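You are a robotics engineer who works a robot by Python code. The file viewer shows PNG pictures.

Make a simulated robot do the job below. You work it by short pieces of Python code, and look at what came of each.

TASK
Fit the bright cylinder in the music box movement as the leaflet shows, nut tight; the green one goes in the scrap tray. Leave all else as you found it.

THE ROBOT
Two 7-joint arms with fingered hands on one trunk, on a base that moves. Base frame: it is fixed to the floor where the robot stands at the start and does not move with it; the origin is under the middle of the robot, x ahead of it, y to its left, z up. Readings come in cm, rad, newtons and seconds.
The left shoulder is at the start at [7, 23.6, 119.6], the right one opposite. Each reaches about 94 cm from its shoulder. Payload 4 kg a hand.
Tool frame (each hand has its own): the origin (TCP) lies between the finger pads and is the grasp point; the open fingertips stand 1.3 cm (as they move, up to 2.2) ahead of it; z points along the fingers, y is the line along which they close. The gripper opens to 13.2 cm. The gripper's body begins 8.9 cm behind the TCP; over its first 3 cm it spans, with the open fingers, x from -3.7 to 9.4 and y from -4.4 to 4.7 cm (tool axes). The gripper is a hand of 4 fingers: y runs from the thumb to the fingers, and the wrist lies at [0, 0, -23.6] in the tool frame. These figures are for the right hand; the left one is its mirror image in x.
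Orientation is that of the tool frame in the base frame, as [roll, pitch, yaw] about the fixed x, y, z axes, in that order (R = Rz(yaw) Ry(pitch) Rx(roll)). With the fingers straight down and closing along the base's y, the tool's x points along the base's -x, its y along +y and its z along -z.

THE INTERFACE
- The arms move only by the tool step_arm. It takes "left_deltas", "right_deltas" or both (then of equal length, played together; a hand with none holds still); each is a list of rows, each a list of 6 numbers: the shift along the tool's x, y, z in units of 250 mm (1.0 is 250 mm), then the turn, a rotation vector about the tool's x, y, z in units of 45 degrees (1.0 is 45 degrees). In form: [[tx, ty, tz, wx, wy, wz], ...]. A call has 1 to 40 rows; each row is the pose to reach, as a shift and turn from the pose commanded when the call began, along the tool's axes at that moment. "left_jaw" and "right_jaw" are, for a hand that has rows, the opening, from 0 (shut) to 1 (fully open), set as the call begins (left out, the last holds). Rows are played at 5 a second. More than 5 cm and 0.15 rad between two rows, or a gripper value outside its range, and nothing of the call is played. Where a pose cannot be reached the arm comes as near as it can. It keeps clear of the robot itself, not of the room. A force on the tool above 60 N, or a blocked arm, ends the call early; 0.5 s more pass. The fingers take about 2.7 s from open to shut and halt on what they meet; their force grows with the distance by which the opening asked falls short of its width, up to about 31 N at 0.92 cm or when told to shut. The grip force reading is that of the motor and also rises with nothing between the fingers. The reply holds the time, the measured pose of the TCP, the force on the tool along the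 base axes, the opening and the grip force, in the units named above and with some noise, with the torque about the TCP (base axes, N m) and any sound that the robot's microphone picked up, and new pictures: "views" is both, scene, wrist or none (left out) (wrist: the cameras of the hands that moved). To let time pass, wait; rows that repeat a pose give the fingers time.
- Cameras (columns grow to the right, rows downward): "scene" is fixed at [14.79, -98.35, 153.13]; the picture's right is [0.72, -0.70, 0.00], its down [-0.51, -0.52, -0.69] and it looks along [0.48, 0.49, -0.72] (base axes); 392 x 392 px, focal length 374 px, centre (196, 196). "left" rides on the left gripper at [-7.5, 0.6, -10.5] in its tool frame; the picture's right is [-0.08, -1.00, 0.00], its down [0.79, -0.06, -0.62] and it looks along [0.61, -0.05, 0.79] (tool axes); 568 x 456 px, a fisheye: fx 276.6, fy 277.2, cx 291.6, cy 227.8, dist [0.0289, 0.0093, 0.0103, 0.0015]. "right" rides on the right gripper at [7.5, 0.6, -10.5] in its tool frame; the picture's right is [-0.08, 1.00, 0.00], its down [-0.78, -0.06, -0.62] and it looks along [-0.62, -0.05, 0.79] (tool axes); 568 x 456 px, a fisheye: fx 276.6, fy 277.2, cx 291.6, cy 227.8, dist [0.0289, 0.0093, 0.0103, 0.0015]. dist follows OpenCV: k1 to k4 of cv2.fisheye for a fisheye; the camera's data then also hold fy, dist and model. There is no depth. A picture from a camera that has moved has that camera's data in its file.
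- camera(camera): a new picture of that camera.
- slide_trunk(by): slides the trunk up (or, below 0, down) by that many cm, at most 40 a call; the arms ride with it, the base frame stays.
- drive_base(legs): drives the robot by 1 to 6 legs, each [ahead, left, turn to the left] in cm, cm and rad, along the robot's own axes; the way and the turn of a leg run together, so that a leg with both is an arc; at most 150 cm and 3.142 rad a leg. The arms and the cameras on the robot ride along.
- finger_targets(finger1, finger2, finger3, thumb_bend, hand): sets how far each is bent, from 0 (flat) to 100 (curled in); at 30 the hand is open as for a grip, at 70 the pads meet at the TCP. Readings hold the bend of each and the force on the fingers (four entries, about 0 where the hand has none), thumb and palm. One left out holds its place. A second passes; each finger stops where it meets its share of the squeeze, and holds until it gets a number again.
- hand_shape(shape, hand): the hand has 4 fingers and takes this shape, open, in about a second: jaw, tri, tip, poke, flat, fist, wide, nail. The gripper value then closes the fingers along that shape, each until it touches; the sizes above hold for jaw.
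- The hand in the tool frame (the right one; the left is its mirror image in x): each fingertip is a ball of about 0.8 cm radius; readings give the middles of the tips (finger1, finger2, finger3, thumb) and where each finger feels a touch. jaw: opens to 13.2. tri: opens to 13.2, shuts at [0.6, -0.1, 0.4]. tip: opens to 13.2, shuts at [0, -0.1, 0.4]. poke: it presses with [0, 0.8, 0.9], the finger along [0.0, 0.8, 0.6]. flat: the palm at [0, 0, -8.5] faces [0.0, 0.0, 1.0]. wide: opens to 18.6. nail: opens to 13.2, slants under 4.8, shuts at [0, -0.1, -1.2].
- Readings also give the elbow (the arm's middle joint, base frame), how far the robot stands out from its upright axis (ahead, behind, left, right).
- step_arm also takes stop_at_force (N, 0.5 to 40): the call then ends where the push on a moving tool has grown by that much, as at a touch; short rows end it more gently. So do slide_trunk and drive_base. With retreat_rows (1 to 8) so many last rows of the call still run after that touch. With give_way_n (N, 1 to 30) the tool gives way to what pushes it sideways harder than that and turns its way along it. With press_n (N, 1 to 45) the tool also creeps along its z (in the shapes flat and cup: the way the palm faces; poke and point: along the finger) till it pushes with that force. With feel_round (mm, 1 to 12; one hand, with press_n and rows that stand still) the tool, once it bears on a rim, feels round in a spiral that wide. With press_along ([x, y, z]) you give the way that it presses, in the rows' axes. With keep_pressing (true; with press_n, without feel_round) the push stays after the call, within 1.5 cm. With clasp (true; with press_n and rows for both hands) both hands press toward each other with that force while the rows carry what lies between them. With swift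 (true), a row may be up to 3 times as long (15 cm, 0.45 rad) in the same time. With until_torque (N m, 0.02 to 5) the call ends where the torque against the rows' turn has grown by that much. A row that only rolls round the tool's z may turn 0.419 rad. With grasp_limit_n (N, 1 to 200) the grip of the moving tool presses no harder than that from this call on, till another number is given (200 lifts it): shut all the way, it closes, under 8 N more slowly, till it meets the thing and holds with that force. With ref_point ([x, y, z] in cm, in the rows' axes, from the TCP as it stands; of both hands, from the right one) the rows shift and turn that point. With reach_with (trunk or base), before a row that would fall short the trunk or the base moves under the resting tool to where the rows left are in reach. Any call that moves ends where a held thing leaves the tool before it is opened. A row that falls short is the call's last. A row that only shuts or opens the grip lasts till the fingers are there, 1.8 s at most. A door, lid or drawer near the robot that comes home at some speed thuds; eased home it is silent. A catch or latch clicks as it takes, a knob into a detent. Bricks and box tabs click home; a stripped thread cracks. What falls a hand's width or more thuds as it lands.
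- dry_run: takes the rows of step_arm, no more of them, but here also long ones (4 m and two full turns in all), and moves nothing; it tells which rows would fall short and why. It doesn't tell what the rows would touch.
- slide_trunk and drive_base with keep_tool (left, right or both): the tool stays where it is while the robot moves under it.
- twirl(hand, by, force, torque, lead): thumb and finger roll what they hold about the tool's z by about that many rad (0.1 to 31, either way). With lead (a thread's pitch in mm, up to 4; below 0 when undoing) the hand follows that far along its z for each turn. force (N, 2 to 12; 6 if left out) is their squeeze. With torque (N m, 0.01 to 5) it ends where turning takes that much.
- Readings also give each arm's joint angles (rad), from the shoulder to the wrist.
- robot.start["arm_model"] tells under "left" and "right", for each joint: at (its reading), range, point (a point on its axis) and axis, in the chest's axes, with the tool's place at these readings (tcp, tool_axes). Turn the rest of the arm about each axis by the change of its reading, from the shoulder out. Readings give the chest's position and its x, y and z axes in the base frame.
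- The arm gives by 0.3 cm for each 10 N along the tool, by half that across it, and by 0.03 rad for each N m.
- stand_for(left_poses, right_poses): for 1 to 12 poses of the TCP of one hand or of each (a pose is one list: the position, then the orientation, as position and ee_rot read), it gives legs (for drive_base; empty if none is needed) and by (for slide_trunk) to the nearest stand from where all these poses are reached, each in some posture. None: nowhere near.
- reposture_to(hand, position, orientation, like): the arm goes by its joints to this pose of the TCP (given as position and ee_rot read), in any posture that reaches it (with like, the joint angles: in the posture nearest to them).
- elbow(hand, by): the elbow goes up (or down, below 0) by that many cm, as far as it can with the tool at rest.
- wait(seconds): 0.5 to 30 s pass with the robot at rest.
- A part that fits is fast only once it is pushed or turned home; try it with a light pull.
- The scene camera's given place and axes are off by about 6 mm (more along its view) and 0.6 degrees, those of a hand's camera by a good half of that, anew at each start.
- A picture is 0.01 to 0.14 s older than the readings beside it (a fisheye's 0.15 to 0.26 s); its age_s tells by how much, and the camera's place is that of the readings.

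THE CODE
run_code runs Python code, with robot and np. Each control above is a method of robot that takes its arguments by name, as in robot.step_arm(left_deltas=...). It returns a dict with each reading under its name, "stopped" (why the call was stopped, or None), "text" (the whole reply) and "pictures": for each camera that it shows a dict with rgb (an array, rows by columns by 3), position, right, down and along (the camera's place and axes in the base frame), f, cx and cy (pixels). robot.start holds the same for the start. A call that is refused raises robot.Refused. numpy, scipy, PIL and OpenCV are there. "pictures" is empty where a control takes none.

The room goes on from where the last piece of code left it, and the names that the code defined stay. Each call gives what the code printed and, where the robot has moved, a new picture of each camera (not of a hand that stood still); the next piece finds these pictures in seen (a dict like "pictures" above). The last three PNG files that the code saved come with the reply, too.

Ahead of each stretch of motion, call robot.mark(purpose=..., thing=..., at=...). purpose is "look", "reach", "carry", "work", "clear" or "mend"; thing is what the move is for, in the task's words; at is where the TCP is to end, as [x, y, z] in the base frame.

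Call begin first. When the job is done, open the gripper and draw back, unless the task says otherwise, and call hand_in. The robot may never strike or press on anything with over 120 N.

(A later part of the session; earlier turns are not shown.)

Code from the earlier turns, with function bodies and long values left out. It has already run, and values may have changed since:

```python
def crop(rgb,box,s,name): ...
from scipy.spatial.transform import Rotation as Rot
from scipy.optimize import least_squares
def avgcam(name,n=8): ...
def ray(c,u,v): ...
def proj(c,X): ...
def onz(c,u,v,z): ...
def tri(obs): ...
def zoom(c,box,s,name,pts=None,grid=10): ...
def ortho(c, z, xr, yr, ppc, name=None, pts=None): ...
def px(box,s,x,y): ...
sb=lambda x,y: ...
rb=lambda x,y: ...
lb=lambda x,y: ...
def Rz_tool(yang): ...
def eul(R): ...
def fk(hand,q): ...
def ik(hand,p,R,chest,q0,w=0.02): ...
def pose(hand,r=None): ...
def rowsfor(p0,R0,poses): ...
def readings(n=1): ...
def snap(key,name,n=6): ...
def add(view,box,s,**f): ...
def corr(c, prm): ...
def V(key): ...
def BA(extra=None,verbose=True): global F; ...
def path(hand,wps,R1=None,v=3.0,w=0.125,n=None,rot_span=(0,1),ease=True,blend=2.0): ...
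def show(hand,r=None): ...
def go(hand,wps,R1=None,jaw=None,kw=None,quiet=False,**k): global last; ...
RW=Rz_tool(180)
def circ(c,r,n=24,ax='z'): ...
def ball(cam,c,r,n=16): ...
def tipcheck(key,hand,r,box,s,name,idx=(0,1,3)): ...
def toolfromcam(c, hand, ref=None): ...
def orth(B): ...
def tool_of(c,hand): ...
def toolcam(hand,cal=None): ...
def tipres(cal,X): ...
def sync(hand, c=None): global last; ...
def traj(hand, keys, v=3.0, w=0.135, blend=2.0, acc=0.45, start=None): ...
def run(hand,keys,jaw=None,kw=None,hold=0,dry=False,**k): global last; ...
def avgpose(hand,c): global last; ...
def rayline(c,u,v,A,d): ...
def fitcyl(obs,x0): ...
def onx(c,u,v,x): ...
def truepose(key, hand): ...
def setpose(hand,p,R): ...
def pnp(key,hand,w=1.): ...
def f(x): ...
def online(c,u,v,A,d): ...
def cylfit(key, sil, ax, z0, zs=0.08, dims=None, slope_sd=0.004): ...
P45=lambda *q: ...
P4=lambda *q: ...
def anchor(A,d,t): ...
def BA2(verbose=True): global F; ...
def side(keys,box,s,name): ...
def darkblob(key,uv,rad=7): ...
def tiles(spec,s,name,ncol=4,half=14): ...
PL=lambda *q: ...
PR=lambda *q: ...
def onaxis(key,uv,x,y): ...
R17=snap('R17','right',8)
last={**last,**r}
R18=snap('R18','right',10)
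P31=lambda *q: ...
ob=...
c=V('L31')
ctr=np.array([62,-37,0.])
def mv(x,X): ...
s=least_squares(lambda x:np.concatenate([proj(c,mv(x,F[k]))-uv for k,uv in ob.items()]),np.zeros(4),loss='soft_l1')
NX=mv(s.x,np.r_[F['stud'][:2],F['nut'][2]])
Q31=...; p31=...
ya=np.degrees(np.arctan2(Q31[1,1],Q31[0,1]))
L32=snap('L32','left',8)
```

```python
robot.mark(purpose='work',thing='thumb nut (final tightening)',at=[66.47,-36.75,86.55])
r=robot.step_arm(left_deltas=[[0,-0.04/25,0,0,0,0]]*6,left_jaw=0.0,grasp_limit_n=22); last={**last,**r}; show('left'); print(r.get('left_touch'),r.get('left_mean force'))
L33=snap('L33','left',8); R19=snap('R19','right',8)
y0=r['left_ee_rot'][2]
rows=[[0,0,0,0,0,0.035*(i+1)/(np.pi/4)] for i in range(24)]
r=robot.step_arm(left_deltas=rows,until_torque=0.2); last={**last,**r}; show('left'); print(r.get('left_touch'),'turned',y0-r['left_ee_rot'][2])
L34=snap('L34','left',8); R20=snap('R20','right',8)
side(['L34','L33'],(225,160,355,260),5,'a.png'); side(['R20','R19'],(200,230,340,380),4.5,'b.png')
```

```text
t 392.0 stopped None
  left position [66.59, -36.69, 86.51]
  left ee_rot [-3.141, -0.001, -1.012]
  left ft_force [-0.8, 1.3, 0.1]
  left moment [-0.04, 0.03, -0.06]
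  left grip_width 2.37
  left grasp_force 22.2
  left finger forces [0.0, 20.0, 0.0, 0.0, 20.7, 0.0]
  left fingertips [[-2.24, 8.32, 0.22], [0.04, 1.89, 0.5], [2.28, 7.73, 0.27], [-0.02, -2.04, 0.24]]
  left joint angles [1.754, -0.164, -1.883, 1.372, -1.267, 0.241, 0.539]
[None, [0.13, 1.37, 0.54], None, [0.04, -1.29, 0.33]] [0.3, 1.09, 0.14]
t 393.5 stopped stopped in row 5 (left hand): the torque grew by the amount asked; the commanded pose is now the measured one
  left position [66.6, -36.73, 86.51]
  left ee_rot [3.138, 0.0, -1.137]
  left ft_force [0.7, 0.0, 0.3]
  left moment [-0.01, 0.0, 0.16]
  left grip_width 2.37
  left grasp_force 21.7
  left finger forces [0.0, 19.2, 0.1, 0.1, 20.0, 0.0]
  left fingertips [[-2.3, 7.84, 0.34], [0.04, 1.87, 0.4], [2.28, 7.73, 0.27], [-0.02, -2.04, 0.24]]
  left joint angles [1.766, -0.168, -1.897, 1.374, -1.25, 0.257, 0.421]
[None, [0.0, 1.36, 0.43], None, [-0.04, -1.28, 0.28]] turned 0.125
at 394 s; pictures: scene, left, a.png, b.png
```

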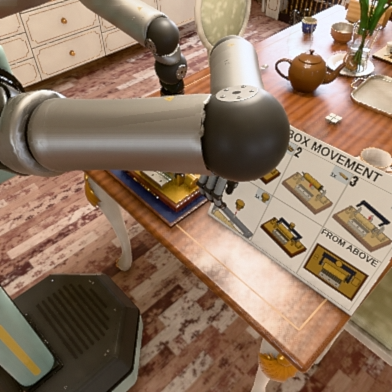

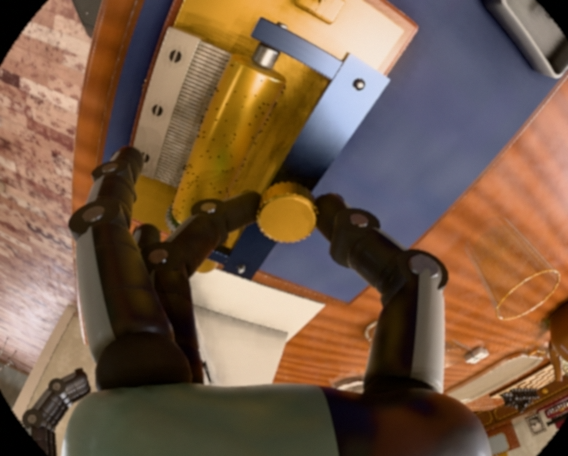

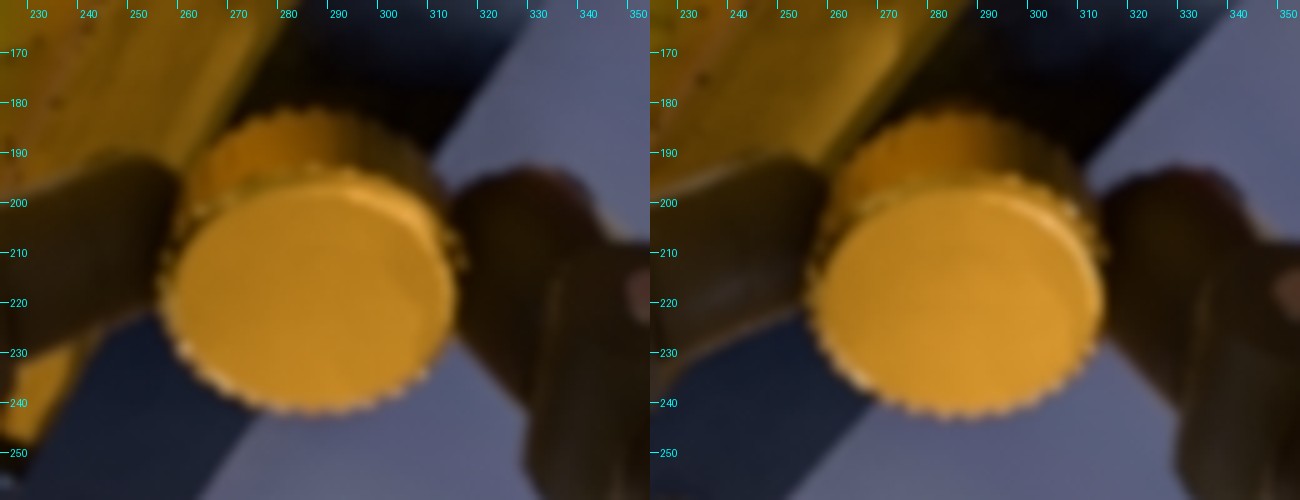

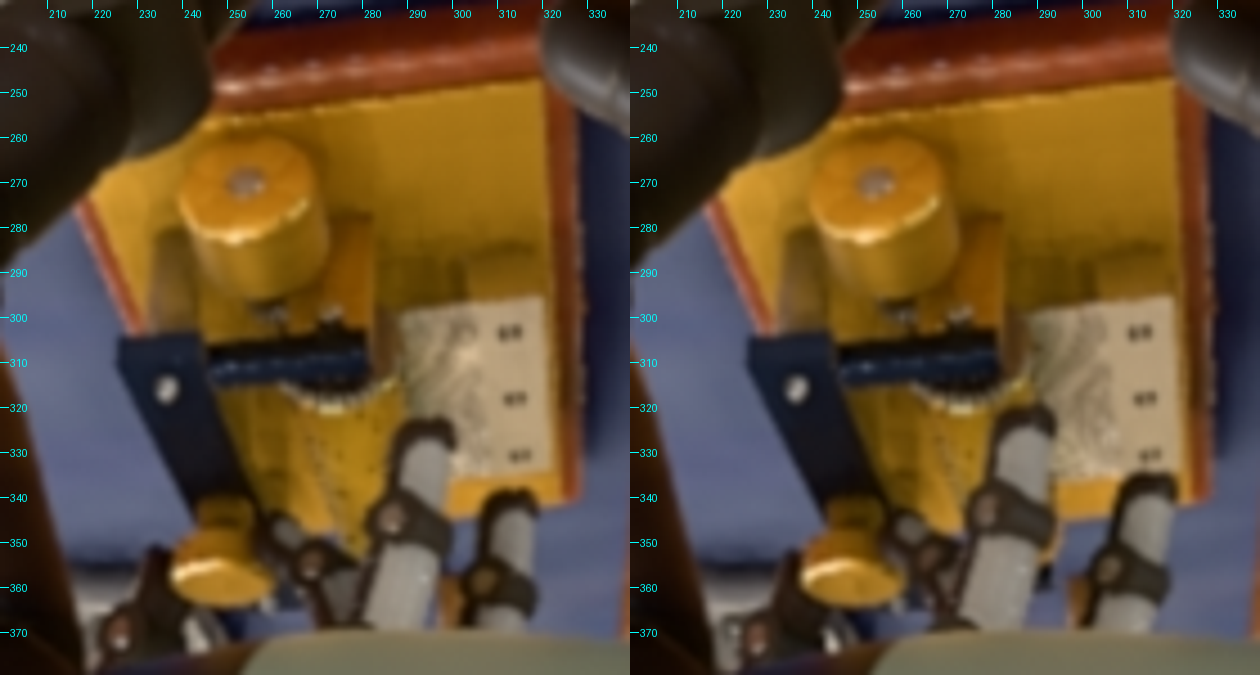

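```python
p,Rn=avgpose('left',L34); pr,Rr=avgpose('right',R20)
ll=[[0]*6]*3+traj('left',[(p+[0,0,2.0],None,.7),(p+[0,0,8],None,2.0),([60,-22,98],RW,2.6)],blend=3)
rr=[[0]*6]*3+traj('right',[([56.5,-59,95],None,.7)])
n=max(len(rr),len(ll)); rr+=[rr[-1]]*(n-len(rr)); ll+=[ll[-1]]*(n-len(ll))
t=robot.dry_run(right_deltas=rr,left_deltas=ll)['text']; print(n,t)
if 'every row' in t:
    robot.mark(purpose='clear',thing='music box movement',at=[60,-22,98])
    r=robot.step_arm(left_deltas=ll,right_deltas=rr,left_jaw=1.0,right_jaw=1.0,grasp_limit_n=200); last={**last,**r}; show('left'); show('right')
    L35=snap('L35','left',8); R21=snap('R21','right',8); S2=snap('S2','scene',6)
    zoom(V('L35'),(200,0,480,330),4,'a.png',grid=0); zoom(V('R21'),(170,170,370,380),5,'b.png',grid=0); side(['S2','S0'],(60,0,392,330),2,'c.png')
```

```text
17 every row is in reach
left fingertips at the last pose, as now bent (base frame): [[52.3, -19.6, 97.8], [58.1, -21.9, 97.7], [52.2, -24.2, 97.8], [62.0, -21.9, 97.8]]
right fingertips at the last pose, as now bent (base frame): [[54.3, -61.3, 94.8], [54.3, -59.0, 94.8], [54.4, -56.7, 94.8], [58.7, -59.1, 94.5]]
t 399.7 stopped None
  left position [60.17, -21.81, 97.98]
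  left ee_rot [-3.139, -0.001, -1.574]
  left ft_force [0.5, -0.3, 0.0]
  left moment [0.02, -0.04, 0.02]
  left grip_width 13.19
  left grasp_force 0.1
  left finger forces [0.1, 0.0, 0.0, 0.1, 0.1, 0.1]
  left fingertips [[-2.26, 10.13, -1.19], [-0.04, 7.34, 0.46], [2.36, 10.22, -1.25], [-0.05, -7.62, 0.45]]
  left joint angles [2.11, 0.286, -1.866, 2.047, -1.211, 0.393, 0.187]
t 399.7 stopped None
  right position [56.51, -59.15, 94.97]
  right ee_rot [3.066, 0.003, -1.596]
  right ft_force [0.9, 0.3, -0.7]
  right moment [0.02, 0.02, 0.02]
  right grip_width 13.2
  right grasp_force 0.1
  right finger forces [0.0, 0.0, 0.0, 0.0, 0.0, 0.0]
  right fingertips [[2.3, 7.4, 0.47], [-0.05, 7.42, 0.5], [-2.3, 7.45, 0.42], [0.04, -7.59, 0.39]]
  right joint angles [2.307, 1.161, -2.227, 2.241, -1.464, 0.297, -0.557]
at 400 s; pictures: scene, right, left, a.png, b.png, c.png
```

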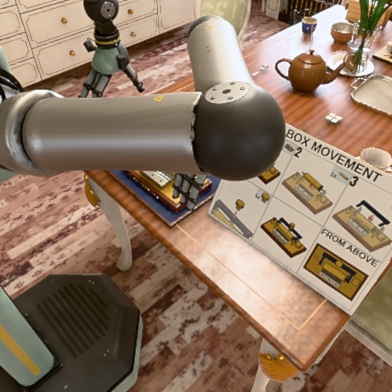

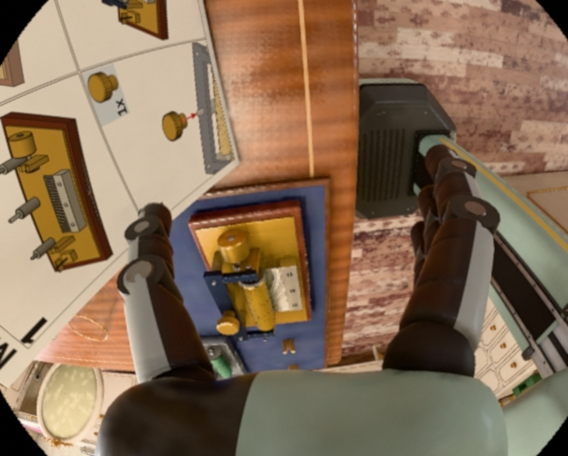

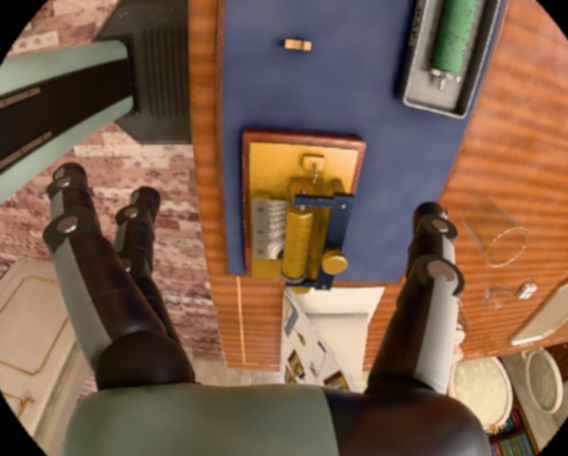

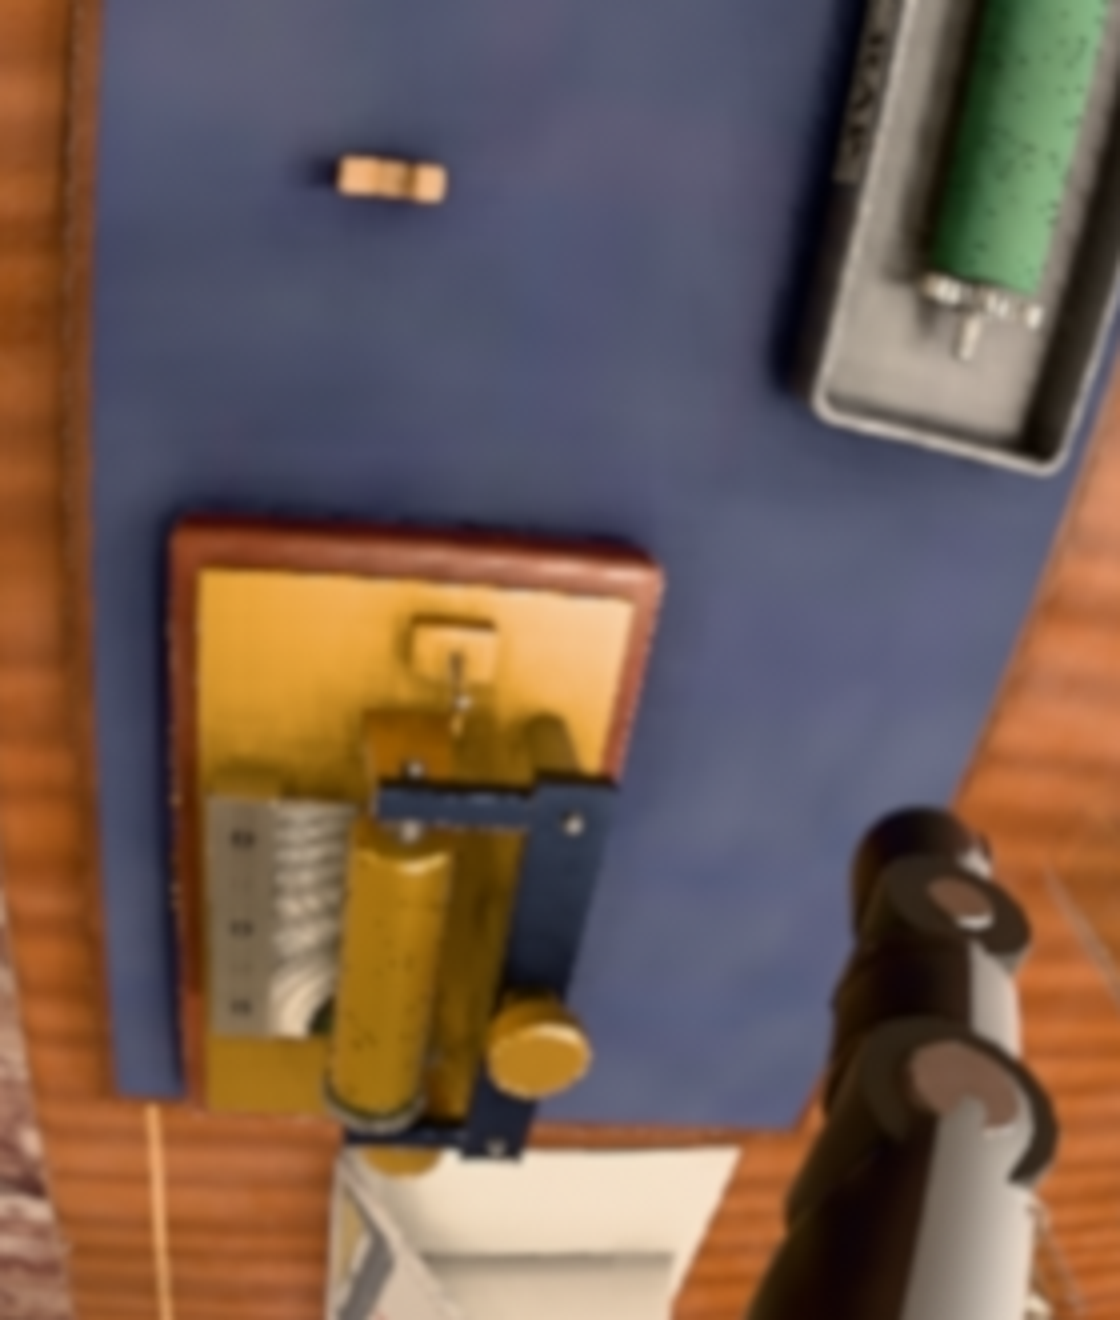

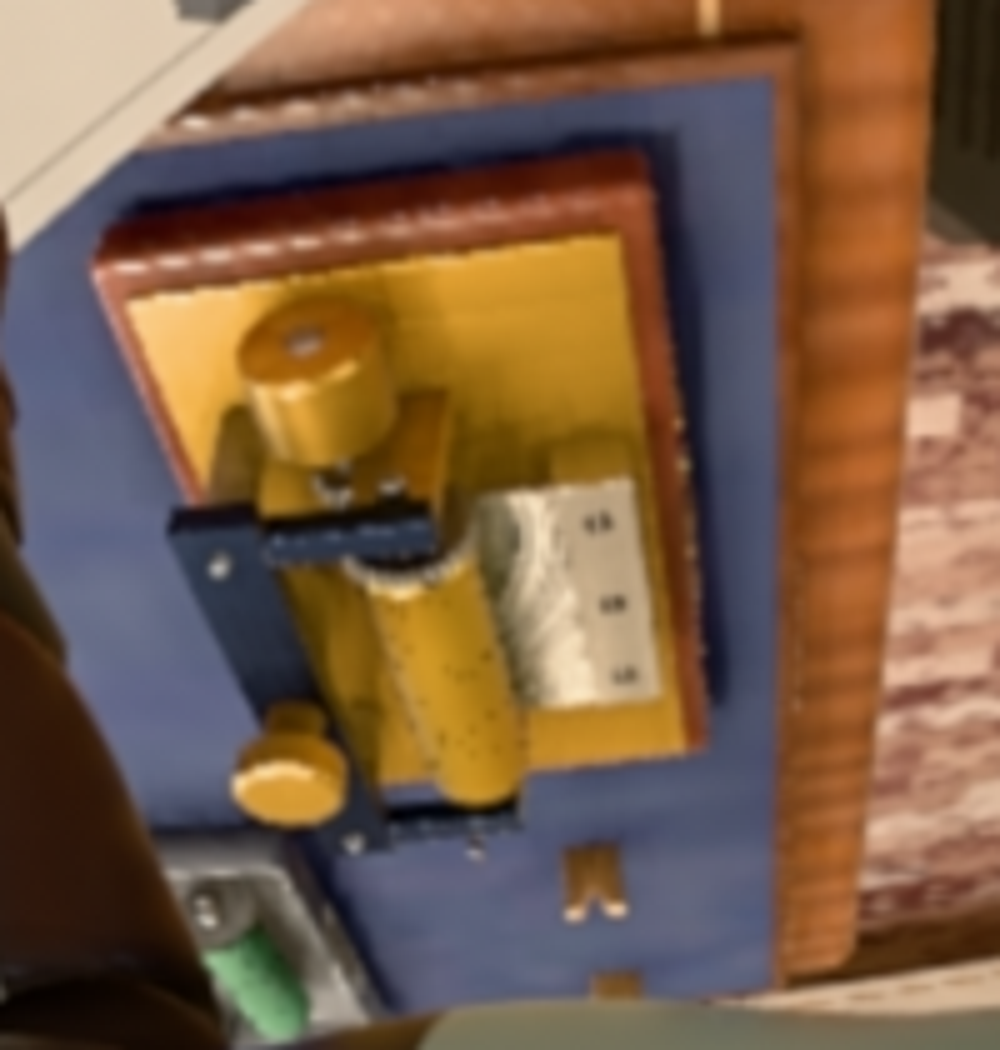

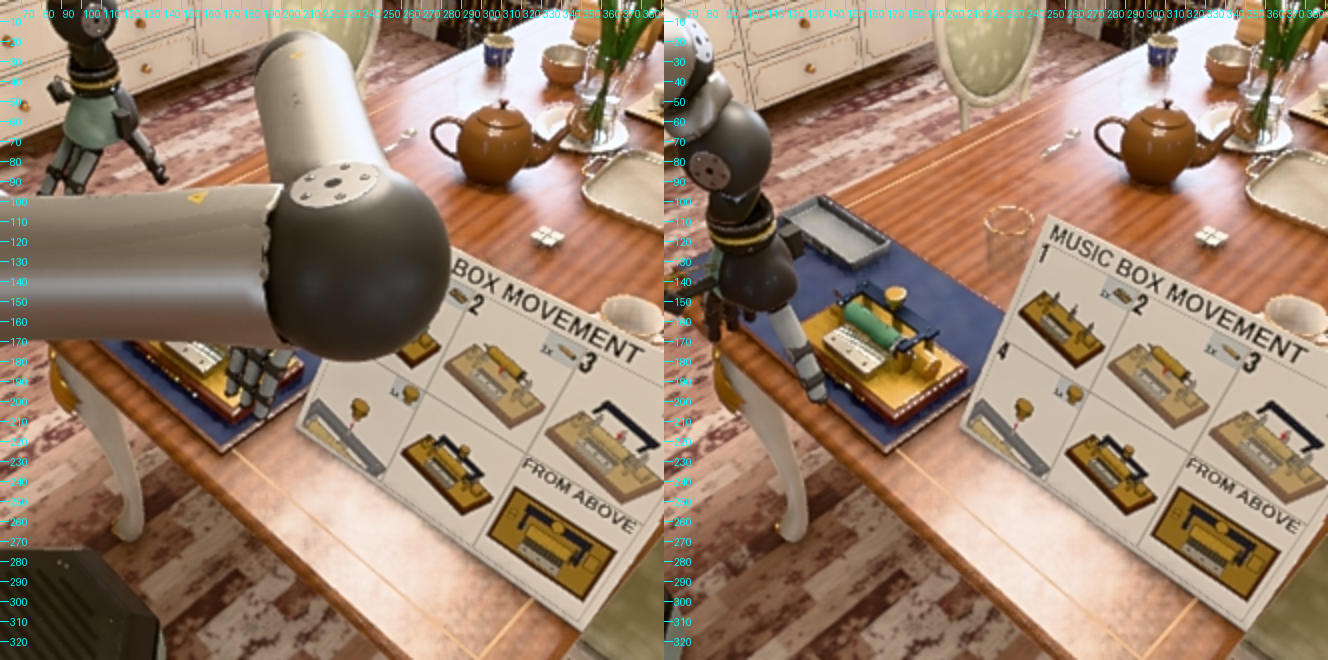

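Request:
hand_in()

```text
Handed in.
```

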